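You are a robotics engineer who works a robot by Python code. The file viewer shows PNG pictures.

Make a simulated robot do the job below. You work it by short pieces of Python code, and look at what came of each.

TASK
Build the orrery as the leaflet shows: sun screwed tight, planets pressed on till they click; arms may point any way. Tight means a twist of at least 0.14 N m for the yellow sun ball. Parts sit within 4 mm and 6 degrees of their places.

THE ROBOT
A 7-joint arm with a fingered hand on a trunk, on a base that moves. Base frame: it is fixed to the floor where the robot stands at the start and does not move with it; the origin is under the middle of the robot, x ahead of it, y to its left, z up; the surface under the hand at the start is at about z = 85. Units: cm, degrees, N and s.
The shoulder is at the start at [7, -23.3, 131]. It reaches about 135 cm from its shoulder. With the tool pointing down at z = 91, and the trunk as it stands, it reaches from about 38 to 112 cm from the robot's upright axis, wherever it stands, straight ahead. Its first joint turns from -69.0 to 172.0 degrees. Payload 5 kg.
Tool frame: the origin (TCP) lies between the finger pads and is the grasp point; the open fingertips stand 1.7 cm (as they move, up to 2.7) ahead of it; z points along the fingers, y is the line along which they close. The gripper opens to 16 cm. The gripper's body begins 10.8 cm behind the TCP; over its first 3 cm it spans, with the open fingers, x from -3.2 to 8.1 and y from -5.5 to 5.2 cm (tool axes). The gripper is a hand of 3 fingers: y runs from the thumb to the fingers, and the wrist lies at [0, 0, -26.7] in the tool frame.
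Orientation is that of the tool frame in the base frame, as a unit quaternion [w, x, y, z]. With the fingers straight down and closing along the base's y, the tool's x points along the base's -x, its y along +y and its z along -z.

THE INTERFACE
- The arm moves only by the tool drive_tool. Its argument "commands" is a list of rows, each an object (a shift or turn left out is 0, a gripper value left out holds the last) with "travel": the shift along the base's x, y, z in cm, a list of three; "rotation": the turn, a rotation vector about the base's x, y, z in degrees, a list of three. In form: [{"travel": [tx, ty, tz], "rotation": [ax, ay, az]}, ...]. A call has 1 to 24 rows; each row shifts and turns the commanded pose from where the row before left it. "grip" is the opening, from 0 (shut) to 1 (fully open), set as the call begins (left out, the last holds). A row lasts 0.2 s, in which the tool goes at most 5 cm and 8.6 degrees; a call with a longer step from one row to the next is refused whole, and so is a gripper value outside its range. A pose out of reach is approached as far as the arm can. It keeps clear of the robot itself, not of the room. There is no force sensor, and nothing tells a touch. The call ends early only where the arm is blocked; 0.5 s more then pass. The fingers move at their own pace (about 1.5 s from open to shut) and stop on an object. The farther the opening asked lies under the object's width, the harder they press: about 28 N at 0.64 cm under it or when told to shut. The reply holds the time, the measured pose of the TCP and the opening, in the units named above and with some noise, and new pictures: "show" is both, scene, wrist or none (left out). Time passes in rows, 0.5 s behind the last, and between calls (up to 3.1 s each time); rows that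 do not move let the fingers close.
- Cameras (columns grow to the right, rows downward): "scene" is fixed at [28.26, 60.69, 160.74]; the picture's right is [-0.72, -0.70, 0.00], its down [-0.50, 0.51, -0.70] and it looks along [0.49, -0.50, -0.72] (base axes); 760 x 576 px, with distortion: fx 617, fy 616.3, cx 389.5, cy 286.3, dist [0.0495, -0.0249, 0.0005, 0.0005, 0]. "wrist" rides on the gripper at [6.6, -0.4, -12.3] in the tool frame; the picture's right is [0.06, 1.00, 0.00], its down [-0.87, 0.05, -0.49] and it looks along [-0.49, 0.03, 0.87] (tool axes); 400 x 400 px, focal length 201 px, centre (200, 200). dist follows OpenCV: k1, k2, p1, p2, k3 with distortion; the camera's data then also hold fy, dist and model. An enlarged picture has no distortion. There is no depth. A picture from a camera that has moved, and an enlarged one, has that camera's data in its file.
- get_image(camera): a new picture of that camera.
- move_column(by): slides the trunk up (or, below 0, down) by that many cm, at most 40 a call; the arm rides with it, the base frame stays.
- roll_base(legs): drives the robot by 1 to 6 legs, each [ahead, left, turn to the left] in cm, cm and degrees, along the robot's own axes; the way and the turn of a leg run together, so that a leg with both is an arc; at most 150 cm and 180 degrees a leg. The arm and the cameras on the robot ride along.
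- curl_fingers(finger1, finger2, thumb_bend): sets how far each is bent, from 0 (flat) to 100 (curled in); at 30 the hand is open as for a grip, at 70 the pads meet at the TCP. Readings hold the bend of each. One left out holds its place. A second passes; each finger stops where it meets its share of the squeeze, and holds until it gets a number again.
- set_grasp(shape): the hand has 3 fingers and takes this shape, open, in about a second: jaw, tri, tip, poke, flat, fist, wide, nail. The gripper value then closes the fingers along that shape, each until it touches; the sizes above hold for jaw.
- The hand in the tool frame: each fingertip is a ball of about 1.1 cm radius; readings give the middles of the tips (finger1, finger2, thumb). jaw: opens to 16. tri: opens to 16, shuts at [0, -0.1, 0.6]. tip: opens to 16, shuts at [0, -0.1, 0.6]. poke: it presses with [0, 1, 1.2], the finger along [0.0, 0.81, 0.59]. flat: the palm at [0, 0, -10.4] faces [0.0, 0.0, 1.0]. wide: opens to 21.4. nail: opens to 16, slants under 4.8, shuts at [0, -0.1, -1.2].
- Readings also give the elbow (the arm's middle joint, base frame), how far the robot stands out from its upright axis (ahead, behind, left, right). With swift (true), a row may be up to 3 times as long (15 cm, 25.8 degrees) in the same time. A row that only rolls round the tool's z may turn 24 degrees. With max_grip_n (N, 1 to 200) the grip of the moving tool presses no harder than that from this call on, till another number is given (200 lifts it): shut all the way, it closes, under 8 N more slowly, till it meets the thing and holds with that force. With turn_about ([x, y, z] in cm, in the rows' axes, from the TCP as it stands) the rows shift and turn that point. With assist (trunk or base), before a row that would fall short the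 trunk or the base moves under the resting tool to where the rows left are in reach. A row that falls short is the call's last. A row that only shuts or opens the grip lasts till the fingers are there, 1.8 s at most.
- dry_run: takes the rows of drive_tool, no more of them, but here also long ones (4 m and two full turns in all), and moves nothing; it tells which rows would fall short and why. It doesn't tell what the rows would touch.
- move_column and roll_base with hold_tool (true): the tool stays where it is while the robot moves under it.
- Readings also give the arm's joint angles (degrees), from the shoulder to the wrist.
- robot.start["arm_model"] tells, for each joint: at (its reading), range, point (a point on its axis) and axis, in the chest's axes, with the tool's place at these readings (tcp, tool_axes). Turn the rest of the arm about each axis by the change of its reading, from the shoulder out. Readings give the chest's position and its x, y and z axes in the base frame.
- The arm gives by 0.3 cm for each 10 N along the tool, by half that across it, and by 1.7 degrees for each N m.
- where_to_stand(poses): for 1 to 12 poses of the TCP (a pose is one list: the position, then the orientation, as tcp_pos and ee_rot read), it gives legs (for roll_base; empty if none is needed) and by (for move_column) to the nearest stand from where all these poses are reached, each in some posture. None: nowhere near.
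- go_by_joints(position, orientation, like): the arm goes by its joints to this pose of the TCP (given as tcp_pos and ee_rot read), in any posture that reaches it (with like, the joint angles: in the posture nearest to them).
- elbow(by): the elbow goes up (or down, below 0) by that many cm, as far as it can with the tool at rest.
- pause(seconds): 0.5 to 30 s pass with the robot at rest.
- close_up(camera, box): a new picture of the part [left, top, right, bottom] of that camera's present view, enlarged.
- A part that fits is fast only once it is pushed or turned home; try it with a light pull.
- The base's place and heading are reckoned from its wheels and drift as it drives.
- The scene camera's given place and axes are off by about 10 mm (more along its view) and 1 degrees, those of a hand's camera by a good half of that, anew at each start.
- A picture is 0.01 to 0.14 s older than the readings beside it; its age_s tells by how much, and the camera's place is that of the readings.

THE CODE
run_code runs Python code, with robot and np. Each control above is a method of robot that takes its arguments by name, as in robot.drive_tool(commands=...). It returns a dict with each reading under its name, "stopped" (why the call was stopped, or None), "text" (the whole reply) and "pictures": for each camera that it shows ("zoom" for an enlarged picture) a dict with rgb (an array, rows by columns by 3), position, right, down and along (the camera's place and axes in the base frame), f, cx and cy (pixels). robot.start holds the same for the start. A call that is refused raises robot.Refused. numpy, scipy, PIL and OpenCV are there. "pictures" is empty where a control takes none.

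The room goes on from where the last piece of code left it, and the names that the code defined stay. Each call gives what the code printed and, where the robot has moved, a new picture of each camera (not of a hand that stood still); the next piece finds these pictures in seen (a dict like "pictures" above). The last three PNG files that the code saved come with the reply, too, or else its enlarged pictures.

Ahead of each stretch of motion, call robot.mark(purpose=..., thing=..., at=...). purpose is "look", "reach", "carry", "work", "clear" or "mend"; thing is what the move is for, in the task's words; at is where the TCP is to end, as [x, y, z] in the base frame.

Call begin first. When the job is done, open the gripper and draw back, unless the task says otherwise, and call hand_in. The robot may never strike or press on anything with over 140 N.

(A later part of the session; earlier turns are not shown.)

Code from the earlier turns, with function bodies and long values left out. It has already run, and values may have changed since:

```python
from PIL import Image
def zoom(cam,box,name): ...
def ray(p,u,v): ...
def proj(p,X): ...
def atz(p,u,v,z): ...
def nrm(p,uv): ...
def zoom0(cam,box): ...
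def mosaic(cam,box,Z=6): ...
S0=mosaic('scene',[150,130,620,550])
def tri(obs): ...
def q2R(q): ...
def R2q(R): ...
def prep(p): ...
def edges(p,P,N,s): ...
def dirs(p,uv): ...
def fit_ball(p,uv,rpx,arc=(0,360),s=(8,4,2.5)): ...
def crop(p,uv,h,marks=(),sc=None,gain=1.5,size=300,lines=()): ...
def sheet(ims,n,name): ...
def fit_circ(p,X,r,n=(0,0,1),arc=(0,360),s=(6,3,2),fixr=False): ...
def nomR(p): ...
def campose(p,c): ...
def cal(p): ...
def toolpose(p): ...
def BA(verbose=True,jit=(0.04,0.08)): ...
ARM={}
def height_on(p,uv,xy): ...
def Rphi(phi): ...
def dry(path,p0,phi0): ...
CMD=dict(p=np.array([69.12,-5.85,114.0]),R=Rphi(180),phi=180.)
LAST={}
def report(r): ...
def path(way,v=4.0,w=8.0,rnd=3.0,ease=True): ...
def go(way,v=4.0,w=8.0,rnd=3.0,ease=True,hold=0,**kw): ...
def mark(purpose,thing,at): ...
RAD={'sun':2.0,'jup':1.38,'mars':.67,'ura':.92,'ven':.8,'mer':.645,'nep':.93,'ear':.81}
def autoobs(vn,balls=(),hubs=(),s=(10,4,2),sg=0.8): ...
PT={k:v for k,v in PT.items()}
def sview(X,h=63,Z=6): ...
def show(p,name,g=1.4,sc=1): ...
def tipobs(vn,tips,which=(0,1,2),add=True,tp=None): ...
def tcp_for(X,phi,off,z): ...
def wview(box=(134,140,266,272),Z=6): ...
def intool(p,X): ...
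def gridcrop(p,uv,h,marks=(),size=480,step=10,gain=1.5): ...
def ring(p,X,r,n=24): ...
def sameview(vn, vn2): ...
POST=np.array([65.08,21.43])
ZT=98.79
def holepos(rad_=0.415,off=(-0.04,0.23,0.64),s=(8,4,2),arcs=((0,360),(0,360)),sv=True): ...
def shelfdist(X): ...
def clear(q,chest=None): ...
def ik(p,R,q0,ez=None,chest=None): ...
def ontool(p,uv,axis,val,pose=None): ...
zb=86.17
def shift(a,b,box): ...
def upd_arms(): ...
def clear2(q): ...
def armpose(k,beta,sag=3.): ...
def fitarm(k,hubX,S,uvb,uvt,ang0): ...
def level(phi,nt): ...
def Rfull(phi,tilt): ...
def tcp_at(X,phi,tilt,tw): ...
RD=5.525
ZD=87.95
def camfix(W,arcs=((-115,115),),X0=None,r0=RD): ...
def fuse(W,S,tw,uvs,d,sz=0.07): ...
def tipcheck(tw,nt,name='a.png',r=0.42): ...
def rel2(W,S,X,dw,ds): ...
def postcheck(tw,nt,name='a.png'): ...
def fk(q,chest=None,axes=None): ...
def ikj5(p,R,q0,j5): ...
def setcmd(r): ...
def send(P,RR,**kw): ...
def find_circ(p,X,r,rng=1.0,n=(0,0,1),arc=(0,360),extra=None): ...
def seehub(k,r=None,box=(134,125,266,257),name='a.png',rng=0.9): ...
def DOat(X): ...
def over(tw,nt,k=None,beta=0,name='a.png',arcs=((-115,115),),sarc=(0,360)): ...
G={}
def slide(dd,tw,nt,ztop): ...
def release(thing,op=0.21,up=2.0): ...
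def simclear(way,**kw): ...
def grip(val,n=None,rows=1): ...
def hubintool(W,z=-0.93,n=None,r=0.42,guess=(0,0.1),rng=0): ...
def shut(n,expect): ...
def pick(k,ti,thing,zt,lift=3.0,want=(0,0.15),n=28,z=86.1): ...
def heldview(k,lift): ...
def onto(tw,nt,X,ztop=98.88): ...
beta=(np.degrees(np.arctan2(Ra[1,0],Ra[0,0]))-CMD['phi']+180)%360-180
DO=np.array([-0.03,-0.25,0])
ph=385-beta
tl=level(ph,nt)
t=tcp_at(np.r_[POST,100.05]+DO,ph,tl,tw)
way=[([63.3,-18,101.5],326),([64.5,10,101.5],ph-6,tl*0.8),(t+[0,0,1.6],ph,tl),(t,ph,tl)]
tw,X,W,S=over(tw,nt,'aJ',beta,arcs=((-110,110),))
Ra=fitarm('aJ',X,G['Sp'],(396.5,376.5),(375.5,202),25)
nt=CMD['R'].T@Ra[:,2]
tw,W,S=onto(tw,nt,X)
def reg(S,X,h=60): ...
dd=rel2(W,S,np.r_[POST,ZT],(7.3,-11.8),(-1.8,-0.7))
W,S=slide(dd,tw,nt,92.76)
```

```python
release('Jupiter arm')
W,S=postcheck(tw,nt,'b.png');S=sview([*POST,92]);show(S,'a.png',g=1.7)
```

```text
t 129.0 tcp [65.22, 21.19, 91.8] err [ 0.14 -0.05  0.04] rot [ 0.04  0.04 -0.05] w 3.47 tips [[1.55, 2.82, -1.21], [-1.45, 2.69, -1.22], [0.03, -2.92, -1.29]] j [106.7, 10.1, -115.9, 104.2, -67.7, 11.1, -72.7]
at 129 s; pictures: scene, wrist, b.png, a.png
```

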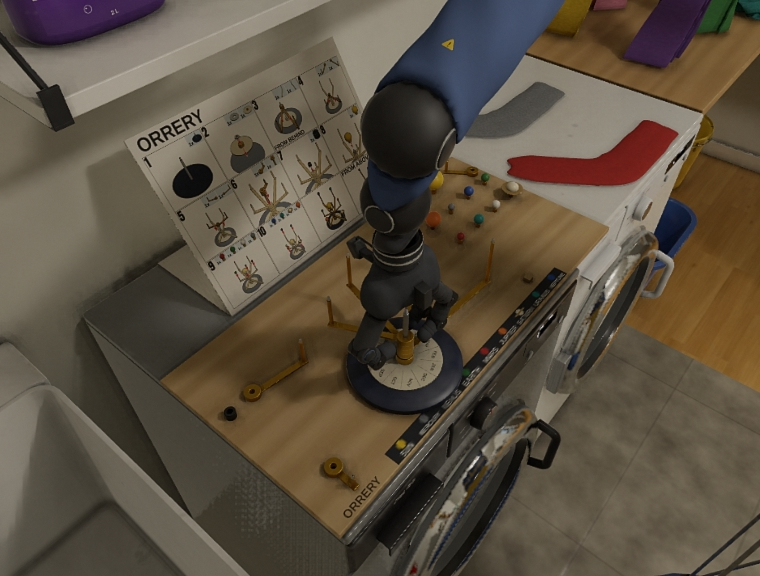

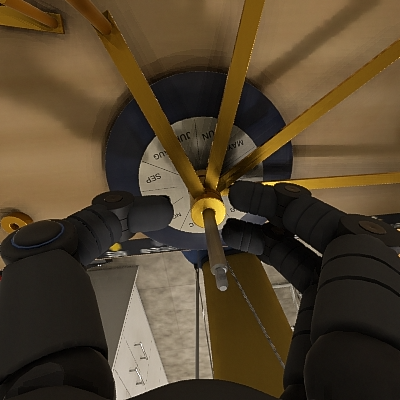

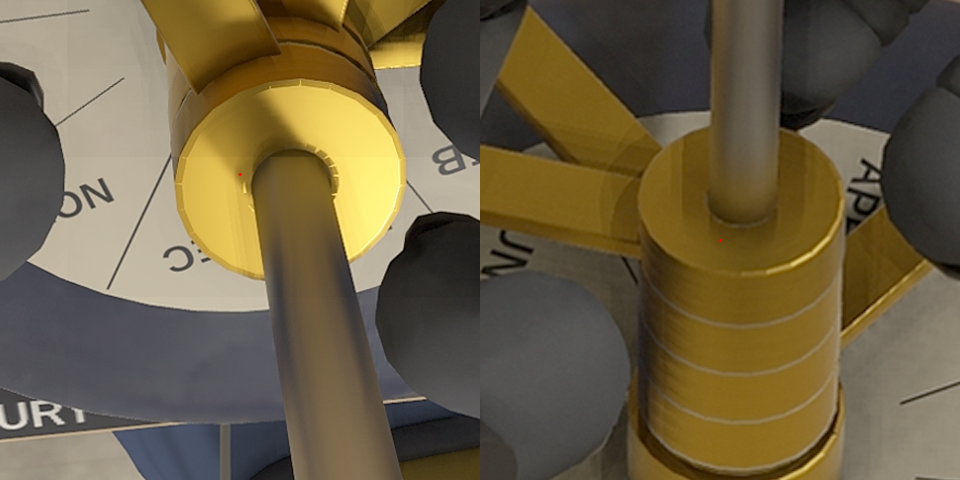

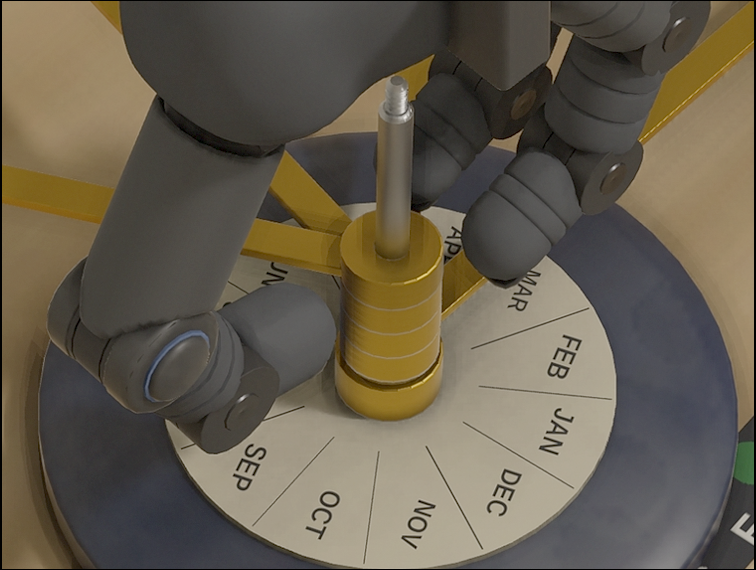

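```python
Xd,rd,Ed,ed=find_circ(S,[*POST,ZD],RD,0.8,arc=(-100,100));print('dial',Xd,rd,ed)
Image.fromarray(np.hstack([gridcrop(S,(396,95),40,size=400),gridcrop(S,(392,310),120,size=400,step=20)])).save('a.png')
Xt,rt,Et,et=find_circ(S,[*Xd[:2],92.8],1.19,0.4);print('top hub',Xt,rt,et,height_on(S,proj(S,Xt)[0],Xd[:2]))
print(atz(S,396.5,81,ZT))
```

```text
dial [65.2  20.96 87.95] 5.535193937780116 0.23179636339200801
top hub [65.33 20.83 92.8 ] 1.1806872548494785 0.4811513067032546 (np.float64(93.01771812027286), np.float64(0.01085040415267122))
[65.2  20.94 98.79]
at 129 s; pictures: a.png
```

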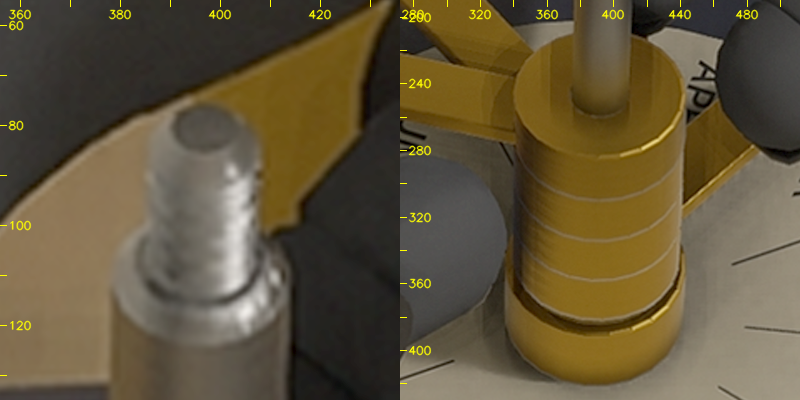

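```python
POST=np.array([65.2,20.95])
h=PT['aMa'];DO=DOat(h)+[0,0.12,0];phi=267;g=tcp_for(h+DO,phi,(0,0.2),87.7);p=CMD['p'].copy()
mark('reach','Mars arm',[g[0],g[1],86.1])
way=[([p[0],p[1],94.5],357,[0,0,0]),([p[0],p[1],102],340),([73,34,101],290),([g[0],g[1],96],phi),(g,phi)]
simclear(way,v=4,w=8.4,rnd=2.5)
go(way,v=4,w=8.4,rnd=2.5,grip=0.2)
W,ti=seehub('aMa',box=(120,120,280,280))
Xc,rc,Ec,ec=find_circ(W,np.array([75.9,44.05,87.4])+DO,0.8,0.8);print('collar in tool',intool(W,Xc),rc,ec)
```

```text
shelf room min 7.93 end 8.56 [  95.   -6. -110.   65.  -73.   13.   -2.]
t 132.6 tcp [76.96, 39.5, 87.64] err [ 0.08  0.05 -0.06] rot [ 0.17  0.16 -0.08] w 3.25 tips [[1.56, 2.61, -1.19], [-1.45, 2.69, -1.22], [-0.04, -2.77, -1.3]] j [97.8, -6.0, -114.9, 67.1, -68.7, 16.7, 0.7] 
aMa wrist sees [76.81 39.32 87.02] shift [ 0.08 -0.53  0.  ] r 1.194 0.31 in tool [0.09 0.13 0.52] cam-cmd [ 0.06 -0.05 -0.16]
collar in tool [-3.9   0.99  0.16] 0.7964813537086943 0.22352560398117577
at 133 s; pictures: scene, wrist, a.png
```

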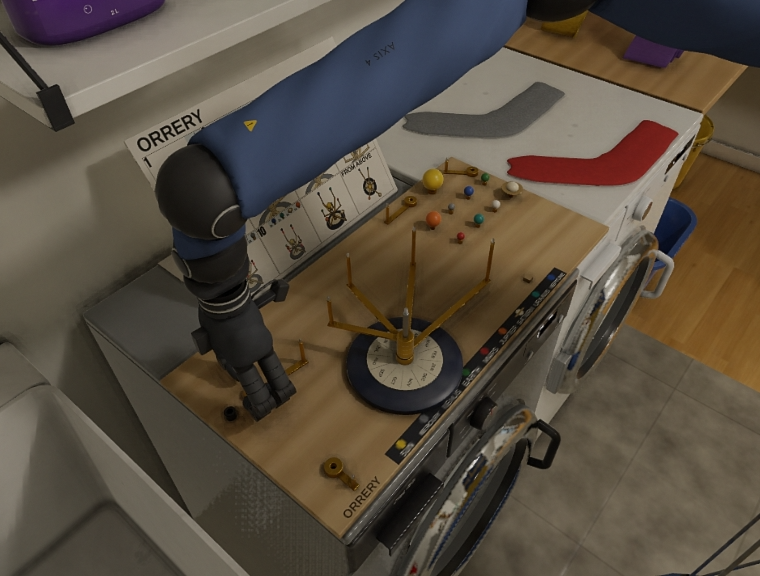

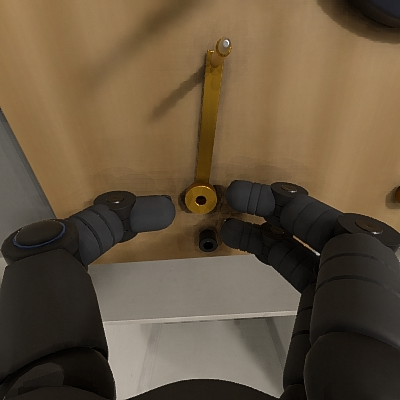

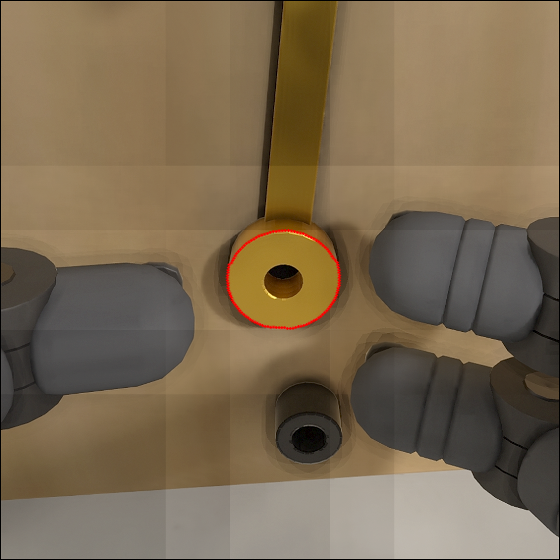

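```python
tw,W=pick('aMa',(0.05,0.13),'Mars arm',93.0,z=86.13,n=22)
```

```text
t 134.2 tcp [76.87, 39.45, 86.02] err [-0.03  0.05 -0.11] rot [ 0.17  0.16 -0.08] w 3.2 tips [[1.56, 2.61, -1.19], [-1.45, 2.69, -1.22], [-0.04, -2.77, -1.3]] j [97.3, -6.4, -116.3, 66.9, -67.3, 16.8, 1.1] 
t 135.7 tcp [76.85, 39.41, 86.04] err [-0.05  0.01 -0.09] rot [ 0.17  0.16 -0.08] w 1.17 tips [[1.56, 1.47, -1.17], [-1.48, 1.46, -1.22], [0.04, -1.93, -1.38]] j [97.3, -6.3, -116.2, 67.0, -67.2, 16.8, 1.1] 
t 136.9 tcp [76.87, 39.43, 89.1] err [-0.03  0.03 -0.03] rot [ 0.32 -0.01 -0.08] w 1.1 tips [[1.49, 1.5, -1.15], [-1.51, 1.52, -1.09], [0.04, -1.93, -1.38]] j [99.1, -5.9, -115.0, 68.0, -68.7, 17.7, 1.3] 
hole [-0.07  0.19 -0.86] 0.4198210404217929 0.5010262940159844
outer r 1.208891124252014 0.8661696125658722
[[393.18 354.32]] [[369.87 218.05]]
at 137 s; pictures: scene, wrist, a.png
```

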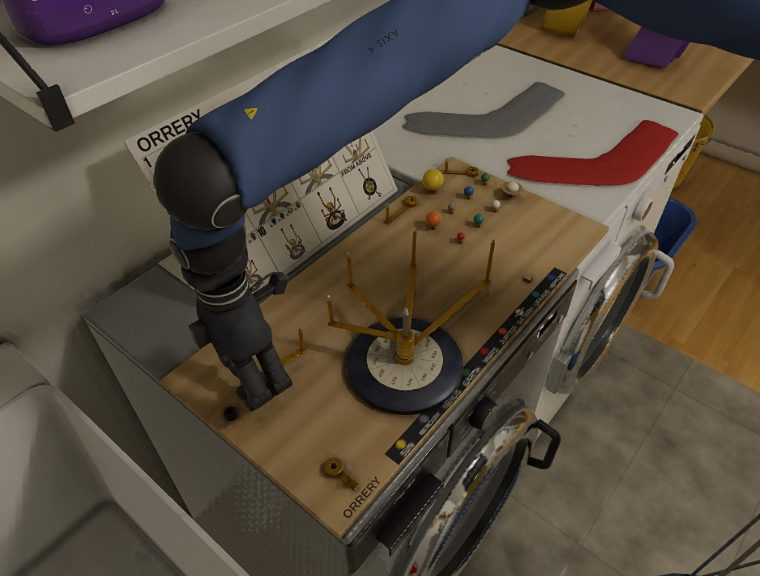

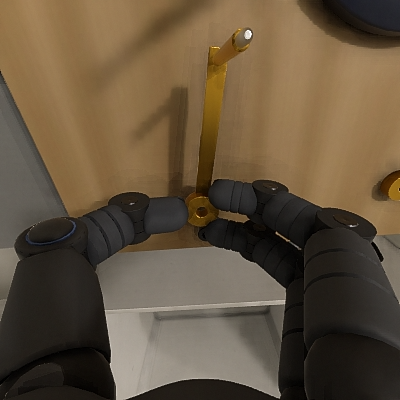

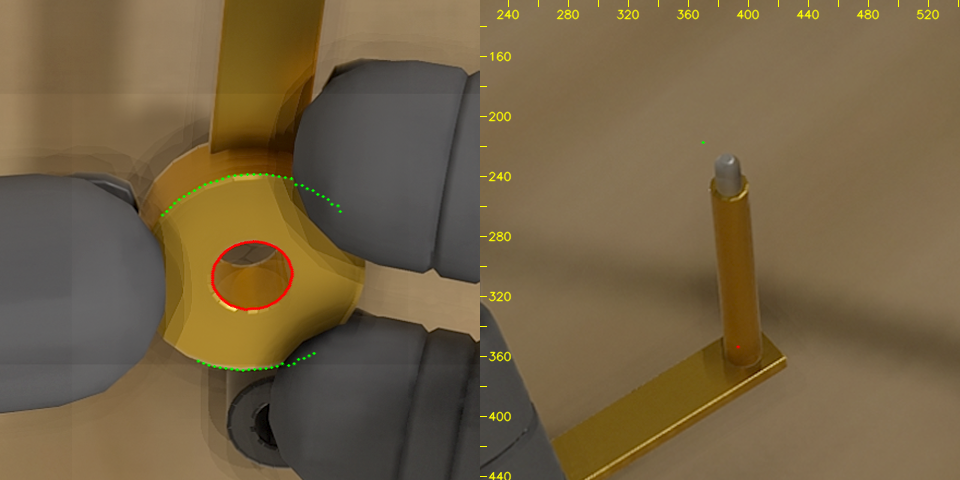

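```python
tw,rr,E,e=hubintool(W,-0.92,guess=(-0.04,0.19))
Ra=fitarm('aMa',CMD['p']+[0,0,-0.05]-np.array([0.05,-0.45,0])+CMD['R']@tw,G['Sp'],(396,358),(387,229),266);nt=CMD['R'].T@Ra[:,2];print(nt.round(3),tw)
beta=(np.degrees(np.arctan2(Ra[1,0],Ra[0,0]))-CMD['phi']+180)%360-180;print(beta)
# cross-check with the pin's tip in the wrist view
Wt=wview((215,5,281,71));a=ARM['aMa'];o,R=toolpose(Wt);Xt=o+R@(tw+CMD['R'].T@Ra@[a['L'],0,a['top']-0.9]);print(proj(Wt,Xt)/6+[215,5])
DO=np.array([-0.03,-0.25,0])
ph=245;tl=level(ph,nt);t=tcp_at(np.r_[POST,100.05]+DO,ph,tl,tw)
way=[([76.5,39,101],264),([68,27,101.6],250,tl*0.8),(t+[0,0,1.6],ph,tl),(t,ph,tl)]
go(way,v=3.8,w=8.4,rnd=3)
tw,X,W,S=over(tw,nt,'aMa',beta,arcs=((-110,110),))
```

```text
yaw,sag,roll [265.41   0.41   4.49] res [-1.6   1.42 -4.54  4.14]
[ 0.01  0.08 -1.  ] [-0.03  0.18 -0.92]
-1.5881782029926512
[[245.5   37.63]]
t 139.6 tcp [65.19, 20.64, 99.16] err [-0.06  0.02  0.04] rot [ 0.19 -0.03 -0.11] w 1.05 tips [[1.49, 1.5, -1.15], [-1.54, 1.51, -1.22], [0.04, -1.93, -1.38]] j [108.9, 16.5, -110.0, 106.2, -68.5, 16.9, 37.3] 
hole in tool [-0.02  0.14 -0.92] 0.419 0.28 camfix [0.01 0.16 0.  ] 5.524 0.27
wrist [ 65.15  20.86 100.06] scene [ 65.09  20.8  100.06] 0.42 0.46
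fused hole [ 65.11  20.83 100.08] off [-0.09 -0.12] tool [-0.    0.14 -0.95] res [-1.2 -0.6 -0.3 -0.1 -0.4 -0.4 -1.1 -0.5]
[[367.58 367.95]] [[389.04 205.23]]
at 140 s; pictures: scene, wrist, a.png, b.png
```

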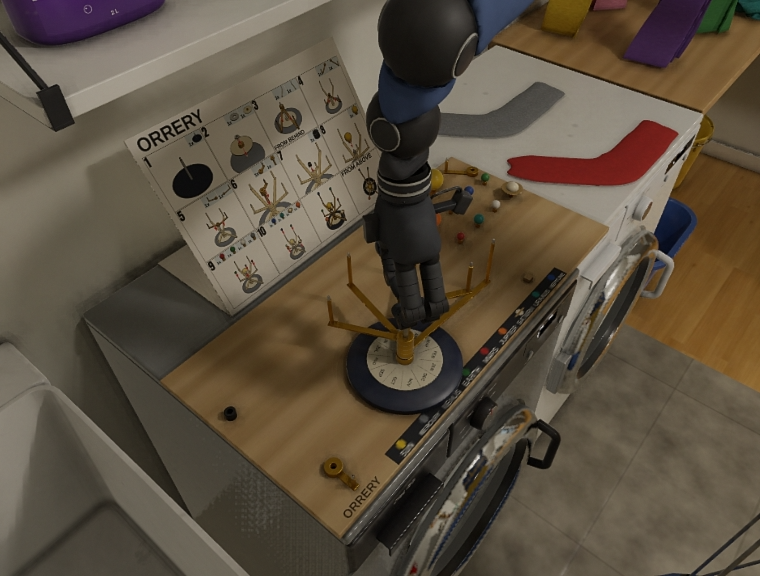

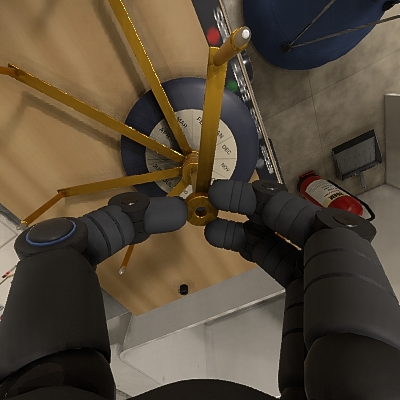

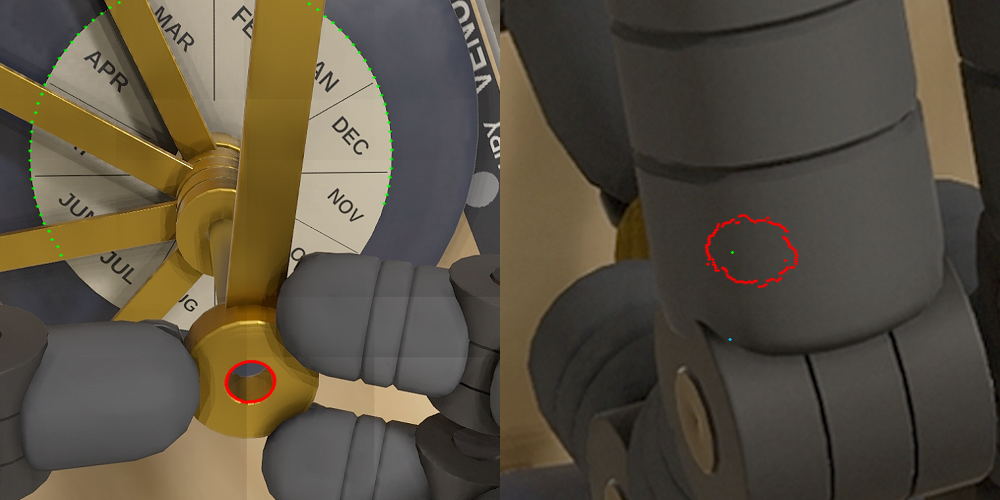

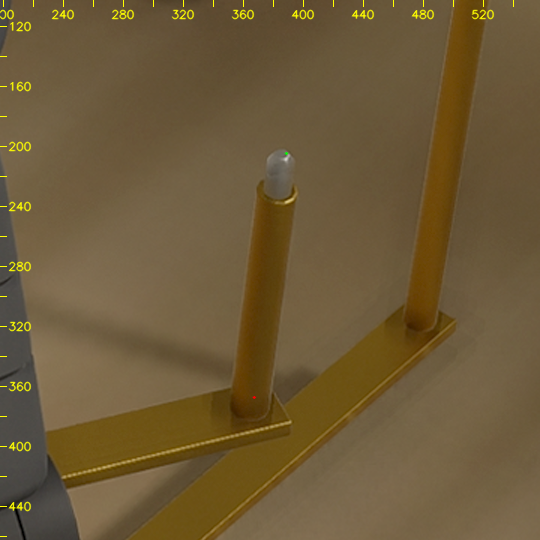

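```python
X=np.array([65.15,20.86,100.06])
Ra=fitarm('aMa',X,G['Sp'],(365,374),(385.5,205.5),244);nt=CMD['R'].T@Ra[:,2];print(nt.round(3))
tw,W,S=onto(tw,nt,X,98.85)
def tipW(W,tw,name='a.png'):
    """find the flat of the post's tip near the hole in the wrist picture"""
    o,R=toolpose(W);X,rr,E,e=find_circ(W,o+R@tw,0.152,0.22);d=X-(o+R@tw)
    print('tip - hole (at equal height)',d.round(3),'px',(proj(W,X)-proj(W,o+R@tw)).round(1),round(rr,3),round(e,2));return d
d=tipW(W,tw)
```

```text
yaw,sag,roll [243.25   0.89  -2.17] res [-0.02  0.01  0.56 -0.36]
[ 0.02  0.04 -1.  ]
t 140.7 tcp [65.37, 20.75, 97.83] err [ 0.04  0.07 -0.08] rot [ 0.41  0.1  -0.01] w 1.05 tips [[1.49, 1.5, -1.15], [-1.54, 1.51, -1.22], [0.04, -1.93, -1.38]] j [108.9, 14.9, -111.4, 106.0, -68.6, 15.4, 38.1] 
hole in tool [-0.02  0.14 -0.92] 0.416 0.22 uv [205.92 239.79] hole z 98.75755786394676 98.88751423163124
tip - hole (at equal height) [-0.07 -0.02  0.  ] px [[ 5.3 -3.5]] 0.151 0.06
at 141 s; pictures: scene, wrist, a.png
```

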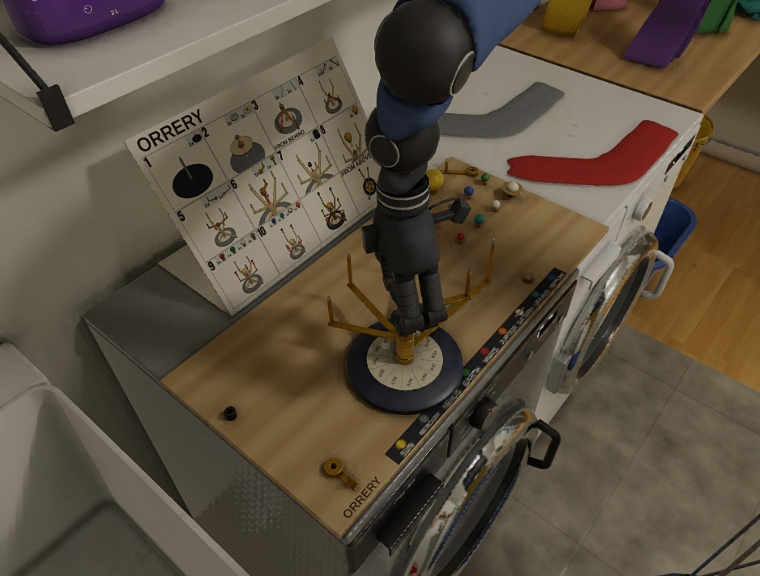

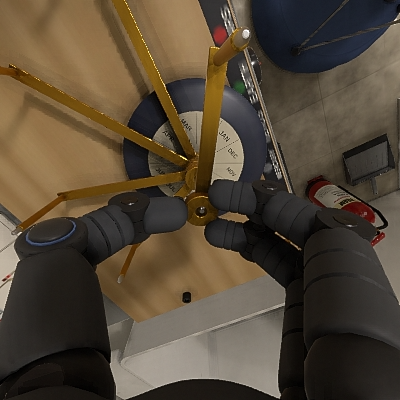

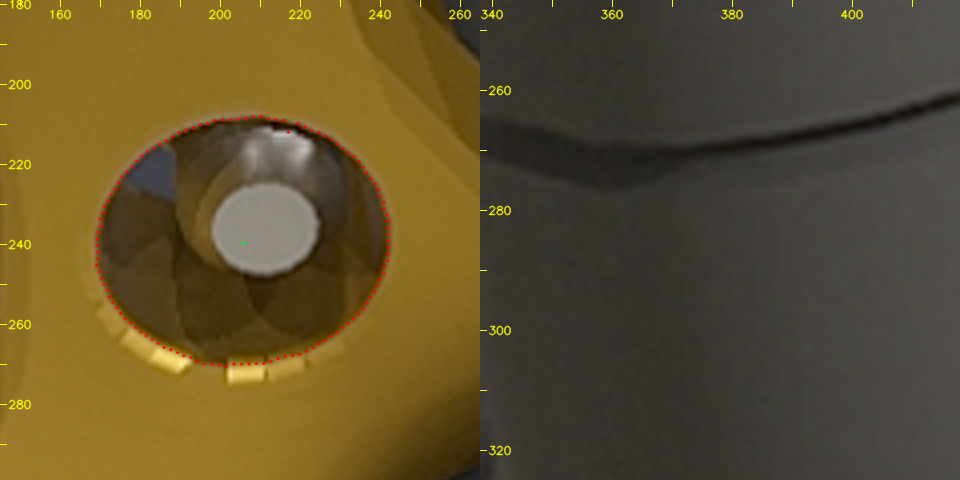

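```python
def slide(dd,tw,nt,ztop,thing,op=0.2):
    tips0=np.array(LAST['fingertips']);W0_=wview((167,167,233,233))
    t=CMD['p']+[dd[0],dd[1],0]
    send([t-[0,0,z] for z in(0.0,0.35,0.8,1.3)],[CMD['R']]*4)
    W1_=wview((167,167,233,233));sh=shift(W0_,W1_,(150,120,245,215));print('hub shift px',sh,'tips',np.abs(np.array(LAST['fingertips'])-tips0).max())
    if np.abs(sh).max()>8 or LAST['tcp_pos'][2]-CMD['p'][2]>0.28:
        print('NOT sliding on');return postcheck(tw,nt)
    t=CMD['p'].copy();t[2]=ztop-(CMD['R']@tw)[2]
    if CMD['p'][2]-t[2]>0.05: go([(t,)],v=1.4)
    release(thing,op)
    return postcheck(tw,nt)
W,S=slide(d*0.9,tw,nt,94.0,'Mars arm')
```

```text
t 141.9 tcp [65.15, 20.63, 96.59] err [-0.11 -0.03 -0.02] rot [ 0.41  0.1  -0.01] w 1.04 tips [[1.49, 1.5, -1.15], [-1.54, 1.51, -1.22], [0.06, -1.96, -1.37]] j [108.0, 14.8, -111.7, 106.0, -68.2, 14.4, 38.2] 
hub shift px [-1.36 -1.46] tips 0.030000000000000027
t 143.0 tcp [65.3, 20.66, 92.98] err [ 0.04 -0.   -0.09] rot [ 0.41  0.1  -0.01] w 1.04 tips [[1.49, 1.5, -1.15], [-1.54, 1.51, -1.22], [0.06, -1.96, -1.37]] j [105.4, 14.5, -112.9, 105.3, -67.2, 11.8, 37.7] 
t 144.4 tcp [65.17, 20.67, 93.11] err [-0.09  0.01  0.04] rot [ 0.41  0.1  -0.01] w 3.03 tips [[1.53, 2.6, -1.11], [-1.48, 2.68, -1.11], [-0.04, -2.78, -1.3]] j [105.4, 14.5, -112.9, 105.4, -67.2, 11.8, 37.7]
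at 144 s; pictures: scene, wrist, a.png
```

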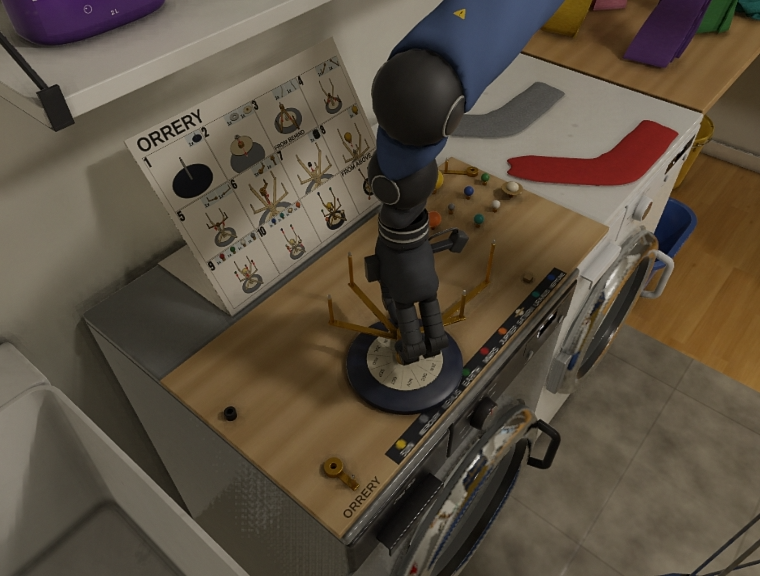

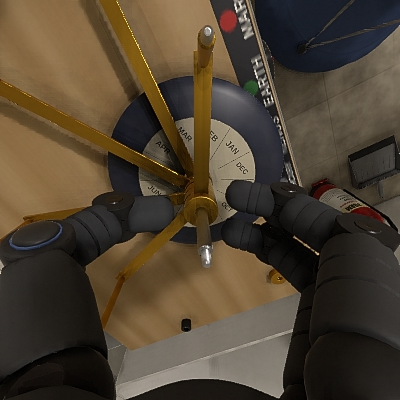

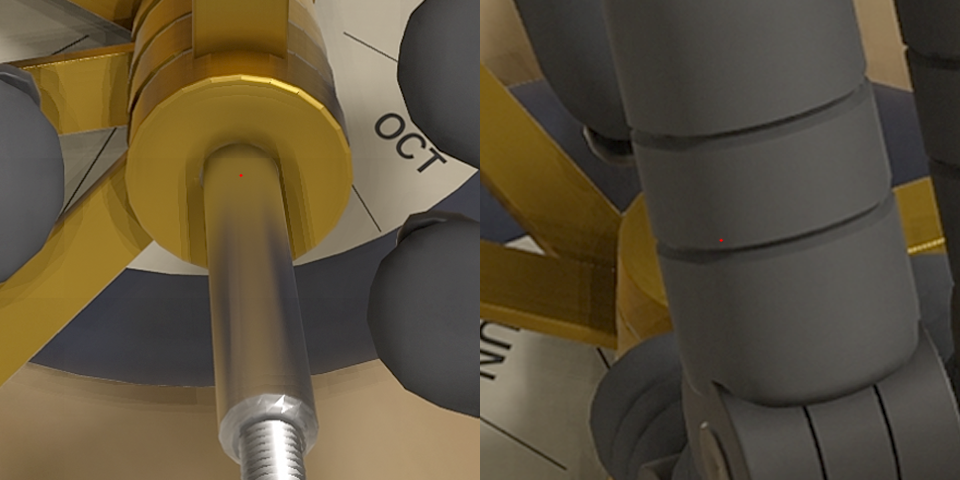

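```python
print(LAST['chest position'],LAST['trunk travel left (down, up)'])
ch0=np.array(LAST['chest position']);ax0=LAST['chest axes']
for dz in(0,-8,-16):
    STAND=(ch0+[0,0,dz],ax0)
    for j5 in(-70,-60,-50,-42):
        o=[]
        for pp in([86.5,-7.3,95],[86.5,-7.3,88.6],[90.5,-7.3,87.3],[90.5,-7.3,86.1]):
            qq,e=ikj5(np.array(pp)+[-0.5,0.35,0.1],Rphi(100),np.array([105,30,-125,85,-60,20,150.]),j5);o.append(clear2(qq))
        print(dz,j5,o,qq.round(0),round(e,2),fk(qq)[0][3].round(0))
STAND=None
```

```text
[0.67, -0.07, 131.06] [-70.2, 23.8]
0 -70 [1.87, 1.78, -0.29, 0.59] [  98.   35. -115.   84.  -70.    8.  142.] 0.0 [ 65. -39. 136.]
0 -60 [2.69, 2.85, 0.24, 0.9] [ 105.   31. -129.   86.  -60.   15.  147.] 0.0 [ 65. -36. 142.]
0 -50 [3.37, 3.83, 1.15, 1.72] [ 110.   27. -140.   87.  -50.   20.  152.] 0.0 [ 65. -33. 146.]
0 -42 [3.61, 4.38, 1.7, 2.31] [ 113.   24. -147.   88.  -43.   22.  156.] 0.0 [ 65. -31. 149.]
-8 -70 [2.78, 2.9, 0.2, 0.87] [ 107.   34. -120.   87.  -70.   15.  145.] 0.0 [ 64. -39. 135.]
-8 -60 [3.52, 3.94, 1.17, 1.75] [ 113.   31. -133.   89.  -60.   20.  149.] 0.0 [ 63. -36. 140.]
-8 -50 [4.13, 4.84, 2.14, 2.69] [ 118.   26. -143.   90.  -50.   25.  154.] 0.0 [ 63. -33. 145.]
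-8 -42 [4.16, 5.16, 2.48, 3.08] [ 120.   24. -147.   90.  -46.   26.  156.] 0.0 [ 62. -31. 146.]
-16 -70 [3.65, 4.03, 1.18, 1.81] [ 115.   33. -125.   88.  -70.   21.  145.] 0.0 [ 62. -38. 134.]
-16 -60 [3.99, 5.01, 2.26, 2.83] [ 121.   29. -136.   90.  -60.   27.  150.] 0.0 [ 61. -35. 139.]
-16 -50 [4.11, 5.85, 3.23, 3.8] [ 125.   25. -146.   91.  -50.   31.  154.] 0.0 [ 60. -32. 142.]
-16 -42 [4.11, 5.93, 3.3, 3.92] [ 126.   24. -147.   91.  -49.   31.  155.] 0.0 [ 60. -32. 143.]
at 144 s; pictures: none, as the robot has not moved
```

```python
for dz in(-16,-22):
    STAND=(ch0+[0,0,dz],ax0);print(dz)
    for nm,pp,ph in(('aE',[90.5,-7.3,87.3],100),('sun',[90,-12.8,89.8],300),('aV',[88.3,-22.7,87.5],220),('ear',[84.4,-21.7,91],300),('col',[76,43.6,86.1],330),('aMe',[60.1,39,86.1],353),('post',[65.2,20.7,104],130),('post',[65.2,20.7,104],440),('nep',[66.5,1,102],330)):
        o=[]
        for j5 in(-72,-56):
            qq,e=ikj5(np.array(pp)+[-0.5,0.35,0.1],Rphi(ph),np.array([115,30,-125,85,-60,20,250.-ph]),j5);o.append((qq.round(0).astype(int).tolist(),round(e,2),clear2(qq)))
        print('  ',nm,o)
STAND=None
```

```text
-16
   aE [([115, 33, -123, 88, -72, 21, 145], np.float64(0.0), 0.95), ([124, 27, -141, 90, -56, 29, 151], np.float64(0.0), 2.64)]
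   sun [([119, 37, -127, 90, -72, 23, -58], np.float64(0.0), 0.69), ([128, 30, -144, 92, -56, 31, -51], np.float64(0.0), 2.19)]
   aV [([121, 46, -130, 94, -72, 20, 17], np.float64(0.0), 3.3), ([129, 39, -147, 96, -58, 27, 22], np.float64(0.0), 4.57)]
   ear [([126, 46, -132, 100, -72, 21, -59], np.float64(0.0), 6.21), ([134, 40, -147, 102, -59, 27, -55], np.float64(0.0), 7.14)]
   col [([108, -11, -115, 64, -72, 29, -62], np.float64(0.0), 12.3), ([116, -14, -128, 68, -56, 39, -52], np.float64(0.0), 13.89)]
   aMe [([110, -3, -106, 92, -72, 19, -64], np.float64(0.0), 25.92), ([119, -7, -118, 94, -56, 27, -58], np.float64(0.0), 26.59)]
   post [([127, 15, -109, 105, -72, 33, 152], np.float64(0.0), 20.31), ([137, 11, -122, 106, -56, 38, 157], np.float64(0.0), 20.03)]
   post [([127, 15, -109, 105, -72, 33, -158], np.float64(0.0), 20.31), ([137, 11, -122, 106, -56, 38, -153], np.float64(0.0), 20.03)]
   nep [([132, 33, -117, 118, -72, 29, -56], np.float64(0.0), 21.28), ([143, 27, -132, 119, -56, 33, -53], np.float64(0.0), 21.26)]
-22
   aE [([121, 32, -127, 88, -72, 27, 145], np.float64(0.0), 1.76), ([129, 26, -143, 90, -56, 35, 151], np.float64(0.0), 3.52)]
   sun [([125, 35, -130, 89, -72, 28, -58], np.float64(0.0), 1.34), ([133, 29, -147, 92, -56, 36, -52], np.float64(0.0), 2.9)]
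   aV [([128, 43, -134, 94, -72, 25, 17], np.float64(0.0), 4.04), ([134, 38, -147, 95, -61, 31, 21], np.float64(0.0), 5.08)]
   ear [([133, 44, -136, 99, -72, 27, -60], np.float64(0.0), 6.91), ([139, 39, -147, 101, -62, 31, -56], np.float64(0.0), 7.6)]
   col [([114, -11, -117, 63, -72, 34, -62], np.float64(0.0), 13.08), ([120, -14, -129, 68, -56, 44, -52], np.float64(0.0), 14.35)]
   aMe [([115, -3, -106, 92, -72, 24, -65], np.float64(0.0), 26.64), ([124, -6, -117, 94, -56, 32, -58], np.float64(0.0), 26.83)]
   post [([133, 14, -111, 102, -72, 39, 150], np.float64(0.0), 20.45), ([142, 10, -123, 104, -56, 44, 155], np.float64(0.0), 20.13)]
   post [([133, 14, -111, 102, -72, 39, -160], np.float64(0.0), 20.46), ([142, 10, -123, 104, -56, 44, -155], np.float64(0.0), 20.13)]
   nep [([138, 32, -119, 116, -72, 36, -58], np.float64(0.0), 21.14), ([148, 26, -134, 117, -56, 40, -54], np.float64(0.0), 21.37)]
at 144 s; pictures: none, as the robot has not moved
```

```python
h=PT['aE'];DO=np.array([0.0,-0.3,0]);phi=100;g=tcp_for(h+DO,phi,(0,0.2),87.3);p=CMD['p'].copy()
mark('reach','Earth arm',[g[0],g[1],86.1])
way=[([p[0],p[1],96],245,[0,0,0]),([p[0],p[1],102],225),([80,-3,101.5],125),([83,-7.3,95],phi)]
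simclear(way,v=4,w=8.4,rnd=2.5)
go(way,v=4,w=8.4,rnd=2.5)
r=robot.move_column(by=-22,hold_tool=True);print(r['text']);setcmd(r);print(CMD,clear2(np.array(r['joint angles'])))
```

```text
shelf room min 4.67 end 4.67 [ 103.   40. -109.   99.  -78.    8.  150.]
t 148.8 tcp [82.99, -7.21, 95.04] err [-0.01  0.09  0.04] rot [-0.03  0.32 -0.02] w 3.03 tips [[1.53, 2.6, -1.11], [-1.48, 2.68, -1.11], [-0.04, -2.78, -1.3]] j [109.9, 37.7, -120.6, 99.7, -69.8, 12.4, 152.9] 
t: 152.5
tcp_pos: [82.98, -7.34, 95.11]
ee_rot: [-0.002, 0.642, 0.767, -0.003]
grip_width: 3.03
shape: nail
bend: [67.0, 67.0, 52.0]
fingertips: [[1.53, 2.6, -1.11], [-1.48, 2.68, -1.11], [-0.04, -2.78, -1.3]]
joint angles: [124.0, 36.7, -116.5, 97.0, -82.2, 25.8, 148.5]
elbow: [57.46, -42.22, 134.38]
trunk travel left (down, up): [-48.2, 45.8]
robot x, y, heading: [-0.03, 0.09, 12.9]
stands out: [88.2, 28.0, 28.0, 64.5]
chest position: [0.54, -0.35, 109.4]
chest axes: [[0.9748, 0.223, -0.0046], [-0.223, 0.9748, 0.0039], [0.0053, -0.0028, 1.0]]
{'p': array([82.98, -7.34, 95.11]), 'R': array([[-0.18,  0.98, -0.01],
       [ 0.98,  0.18, -0.  ],
       [-0.  , -0.01, -1.  ]]), 'phi': np.float64(100.13965190712756), 'tilt': array([-0.12,  0.4 , -0.  ])} 4.3
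at 152 s; pictures: scene, wrist
```

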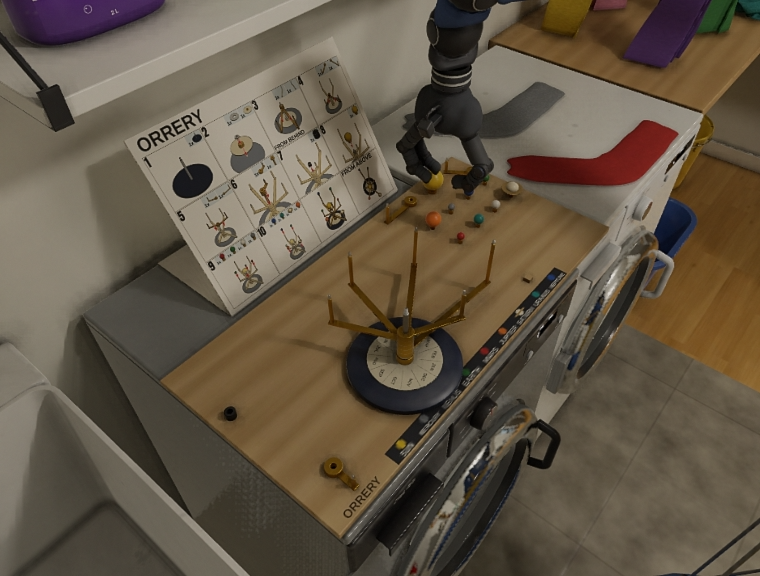

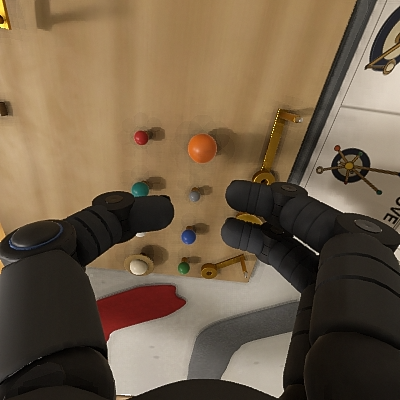

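```python
report(robot.elbow(by=8));q=np.array(LAST['joint angles']);print(clear2(q),LAST['elbow'])
W6=wview((110,110,320,290))
for k in('mars','jup','mer','nep','ear'):
    uv=proj(W6,PT[k]+DO)[0];rp=RAD[k]/((PT[k]-W6['position'])@W6['along'])*W6['f'];c,al,E,e=fit_ball(W6,uv,rp,s=(12,6,3,2));X=atz(W6,*c,PT[k][2]);print(k,X-PT[k],round(np.linalg.norm(X-W6['position'])*np.sin(al),3),round(e,2))
X,rr,E,e=find_circ(W6,PT['aE']+DO,1.19,0.6);print(X-PT['aE'],rr,e);print('cam-cmd',toolpose(W6)[0]-CMD['p'])
show(W6,'a.png',sc=0.7)
way=[([86.3,-7.45,91],phi,[0,0,0]),([86.8,-7.45,88.6],phi),([g[0],g[1],87.4],phi)];print(g)
simclear(way,v=2,rnd=1)
```

```text
t 153.6 tcp [82.94, -7.35, 94.97] err [-0.04 -0.01 -0.14] rot [-0.07 -0.09 -0.16] w 3.03 tips [[1.53, 2.6, -1.11], [-1.48, 2.68, -1.11], [-0.04, -2.78, -1.3]] j [133.5, 31.8, -132.6, 98.8, -68.6, 32.9, 152.2] 
6.48 [54.67, -39.47, 140.93]
mars [-0.03 -0.3   0.  ] 0.688 0.31
jup [-0.04 -0.32  0.  ] 1.392 0.39
mer [-0.03 -0.33  0.  ] 0.637 0.43
nep [-0.02 -0.37  0.  ] 0.928 0.19
ear [-0.06 -0.41  0.  ] 0.821 0.16
[-0.02 -0.37  0.  ] 1.2097003000370745 0.37321185875587204
cam-cmd [-0.06  0.08 -0.04]
[90.35 -7.3  87.3 ]
shelf room min 2.73 end 2.73 [ 125.   29. -135.   89.  -64.   31.  148.]
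at 154 s; pictures: scene, wrist, a.png
```

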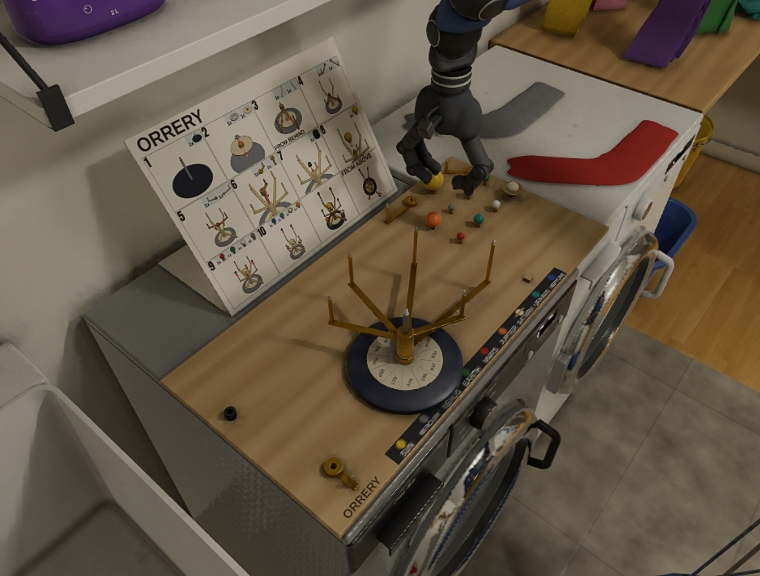

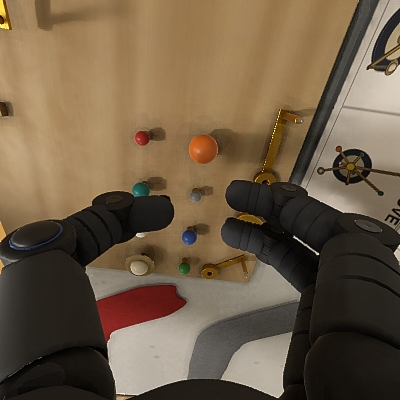

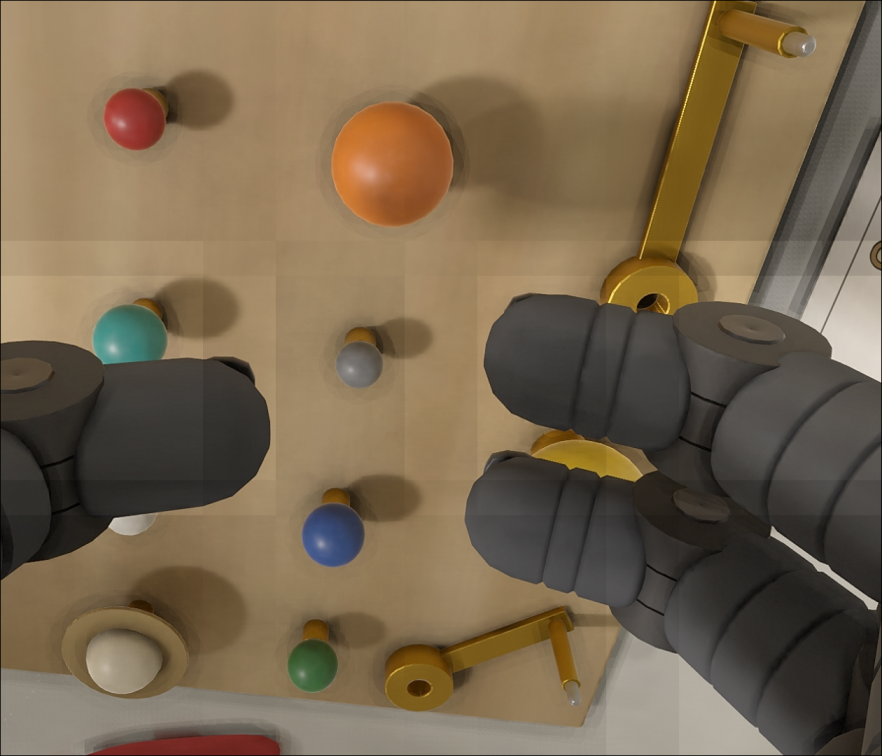

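```python
phi=96;DO=np.array([0.0,-0.42,0]);g=tcp_for(h+DO,phi,(0,0.2),87.3);yv=Rphi(phi)[:,1]
a1=g-yv*4.2;a2=g-yv*3.4
way=[([a1[0],a1[1],92],phi,[0,0,0]),([a2[0],a2[1],88.8],phi)]
go(way,v=2.2,rnd=1)
q=np.array(LAST['joint angles']);print('room now',clear2(q))
if simclear([(g,phi)],v=1.2)>2.2:
    go([(g,phi)],v=1.2);print('room now',clear2(np.array(LAST['joint angles'])))
    W,ti=seehub('aE',box=(100,120,300,280))
```

```text
t 155.5 tcp [87.03, -7.54, 88.71] err [ 0.07  0.23 -0.09] rot [ 0.09 -0.24 -0.32] w 3.03 tips [[1.53, 2.6, -1.11], [-1.48, 2.68, -1.11], [-0.04, -2.78, -1.3]] j [125.8, 32.6, -129.9, 94.3, -68.9, 27.5, 153.6] 
room now 4.71
shelf room min 2.36 end 2.36 [ 123.   30. -131.   88.  -68.   29.  150.]
t 157.0 tcp [90.35, -7.28, 87.29] err [ 0.    0.13 -0.01] rot [ 0.01 -0.16 -0.32] w 3.03 tips [[1.53, 2.6, -1.11], [-1.48, 2.68, -1.11], [-0.04, -2.78, -1.3]] j [121.7, 31.4, -127.8, 88.3, -70.8, 26.7, 149.7] 
room now 1.99
aE wrist sees [90.43 -7.32 87.02] shift [-0.12 -0.35  0.  ] r 1.199 0.57 in tool [-0.01  0.07  0.16] cam-cmd [ 0.02  0.09 -0.12]
at 157 s; pictures: scene, wrist, a.png
```

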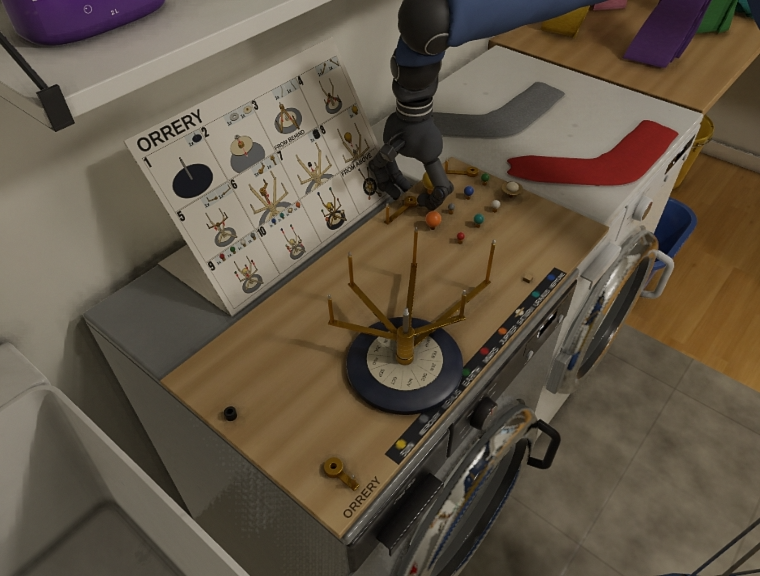

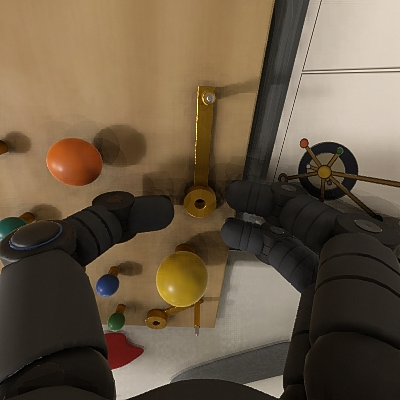

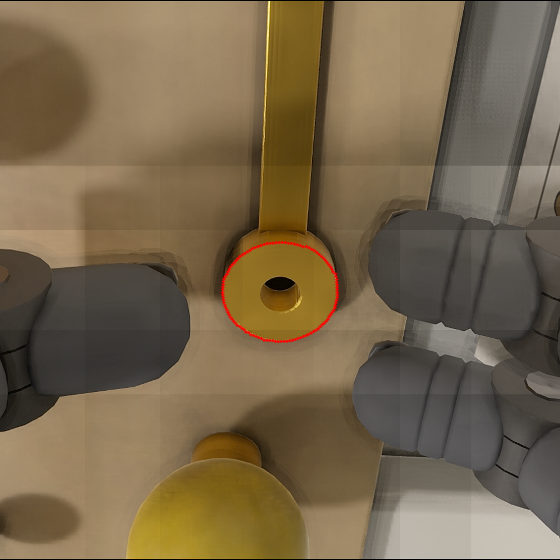

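```python
t=CMD['p']+CMD['R']@[ti[0]-0.03,ti[1]-0.15,0];t[2]=86.16
send([t+[0,0,0.4],t],[CMD['R']]*2)
r=shut(22,1.4);assert 0.9<r['grip_width']<1.4
mark('carry','Earth arm',[*POST,93.9])
go([(t+[0,0,0.9],phi),(t-yv*3.4+[0,0,2.6],phi),(t-yv*4.4+[0,0,6.5],phi)],v=1.6,rnd=0.8)
print(clear2(np.array(LAST['joint angles'])))
def heldW(k,beta,z=-0.92):
    """hole, pin foot and pin tip of the held arm in the wrist view"""
    W=wview((160,160,240,250));tw,rr,E,e=hubintool(W,z,guess=(0.0,0.12),rng=0.6);print('hole',tw,rr,e)
    o,R=toolpose(W);a=ARM[k];u=np.array([np.cos(np.radians(beta)),-np.sin(np.radians(beta)),0])
    B=tw+a['L']*u+[0,0,0.6];T=tw+a['L']*u-[0,0,a['top']-0.88]
    c=(proj(W,o+R@(B+T)/2)[0]-[W['cx'],W['cy']])/6+200;Wp=wview((int(c[0]-33),int(c[1]-33),int(c[0]-33)+66,int(c[1]-33)+66))
    m=CMD['p']-DO+CMD['R']@(B+T)/2;Sp=sview(m);G.update(Wp=Wp,Sp=Sp)
    sheet([crop(W,(240,280),220,[E],size=440),gridcrop(Wp,(198,198),198,[proj(Wp,o+R@B),proj(Wp,o+R@T)],size=440,step=20),gridcrop(Sp,proj(Sp,m)[0],110,[proj(Sp,CMD['p']-DO+CMD['R']@B),proj(Sp,CMD['p']-DO+CMD['R']@T)],size=440,step=20)],3,'a.png')
    print('wrist foot,tip',proj(Wp,o+R@B),proj(Wp,o+R@T),'scene',proj(Sp,CMD['p']-DO+CMD['R']@B),proj(Sp,CMD['p']-DO+CMD['R']@T));return tw,W
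tw,W=heldW('aE',1)
```

```text
t 157.7 tcp [90.34, -7.2, 86.03] err [ 0.07  0.25 -0.13] rot [ 0.09 -0.24 -0.32] w 3.04 tips [[1.53, 2.6, -1.11], [-1.48, 2.68, -1.11], [-0.04, -2.78, -1.3]] j [121.0, 31.7, -127.7, 88.6, -70.4, 25.9, 150.0] 
t 159.7 tcp [90.41, -7.35, 86.19] err [0.14 0.1  0.03] rot [ 0.09 -0.24 -0.32] w 0.78 tips [[1.44, 1.51, -1.11], [-1.49, 0.95, -1.28], [-0.06, -2.03, -1.27]] j [121.0, 31.7, -127.7, 88.6, -70.3, 25.9, 150.0] 
Traceback (most recent call last):
  File "code94", line 4, in <module>
    r=shut(22,1.4);assert 0.9<r['grip_width']<1.4
                          ^^^^^^^^^^^^^^^^^^^^^^^
AssertionError
at 160 s; pictures: scene, wrist
```

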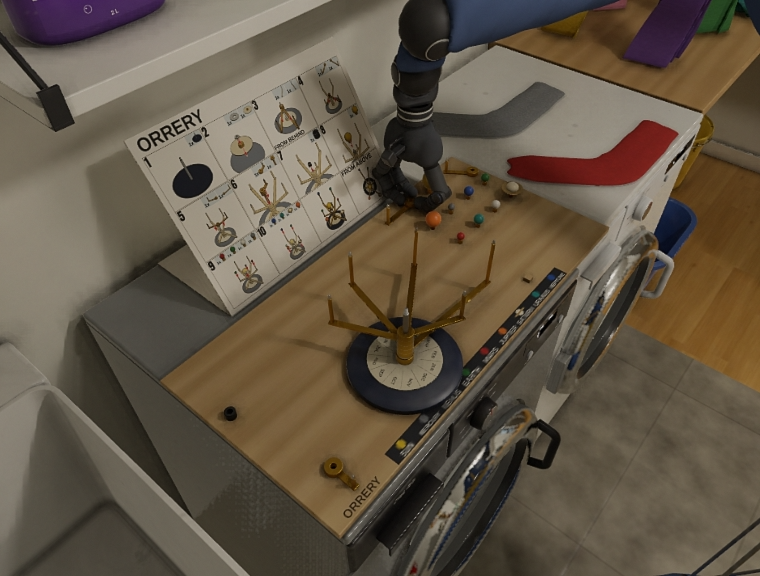

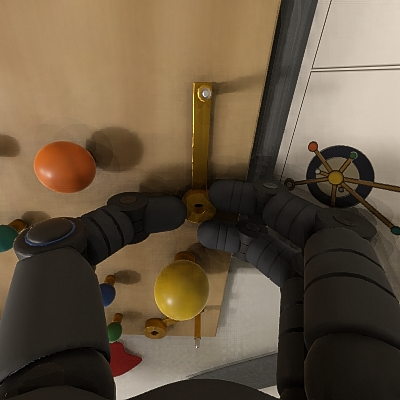

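```python
W=wview((160,160,240,250));tw,rr,E,e=hubintool(W,-0.88,guess=(0.2,0.0),rng=0.7);print('hole',tw,rr,e)
o,R=toolpose(W);X,r2,E2,e2=fit_circ(W,o+R@tw,1.19,s=(5,3,2),arc=(-50,-22,22,50,150,215));print('outer r',r2,e2)
print([round(float(np.linalg.norm(np.array(t_)-tw)),2) for t_ in LAST['fingertips']])
Image.fromarray(crop(W,(240,280),230,[E,E2],size=600,gain=1.9)).save('a.png')
```

```text
hole [ 0.18 -0.05 -0.88] 0.41731360383895955 0.11632885828156456
outer r 1.1981750698013751 0.3819506288939001
[2.02, 1.98, 2.03]
at 160 s; pictures: a.png
```

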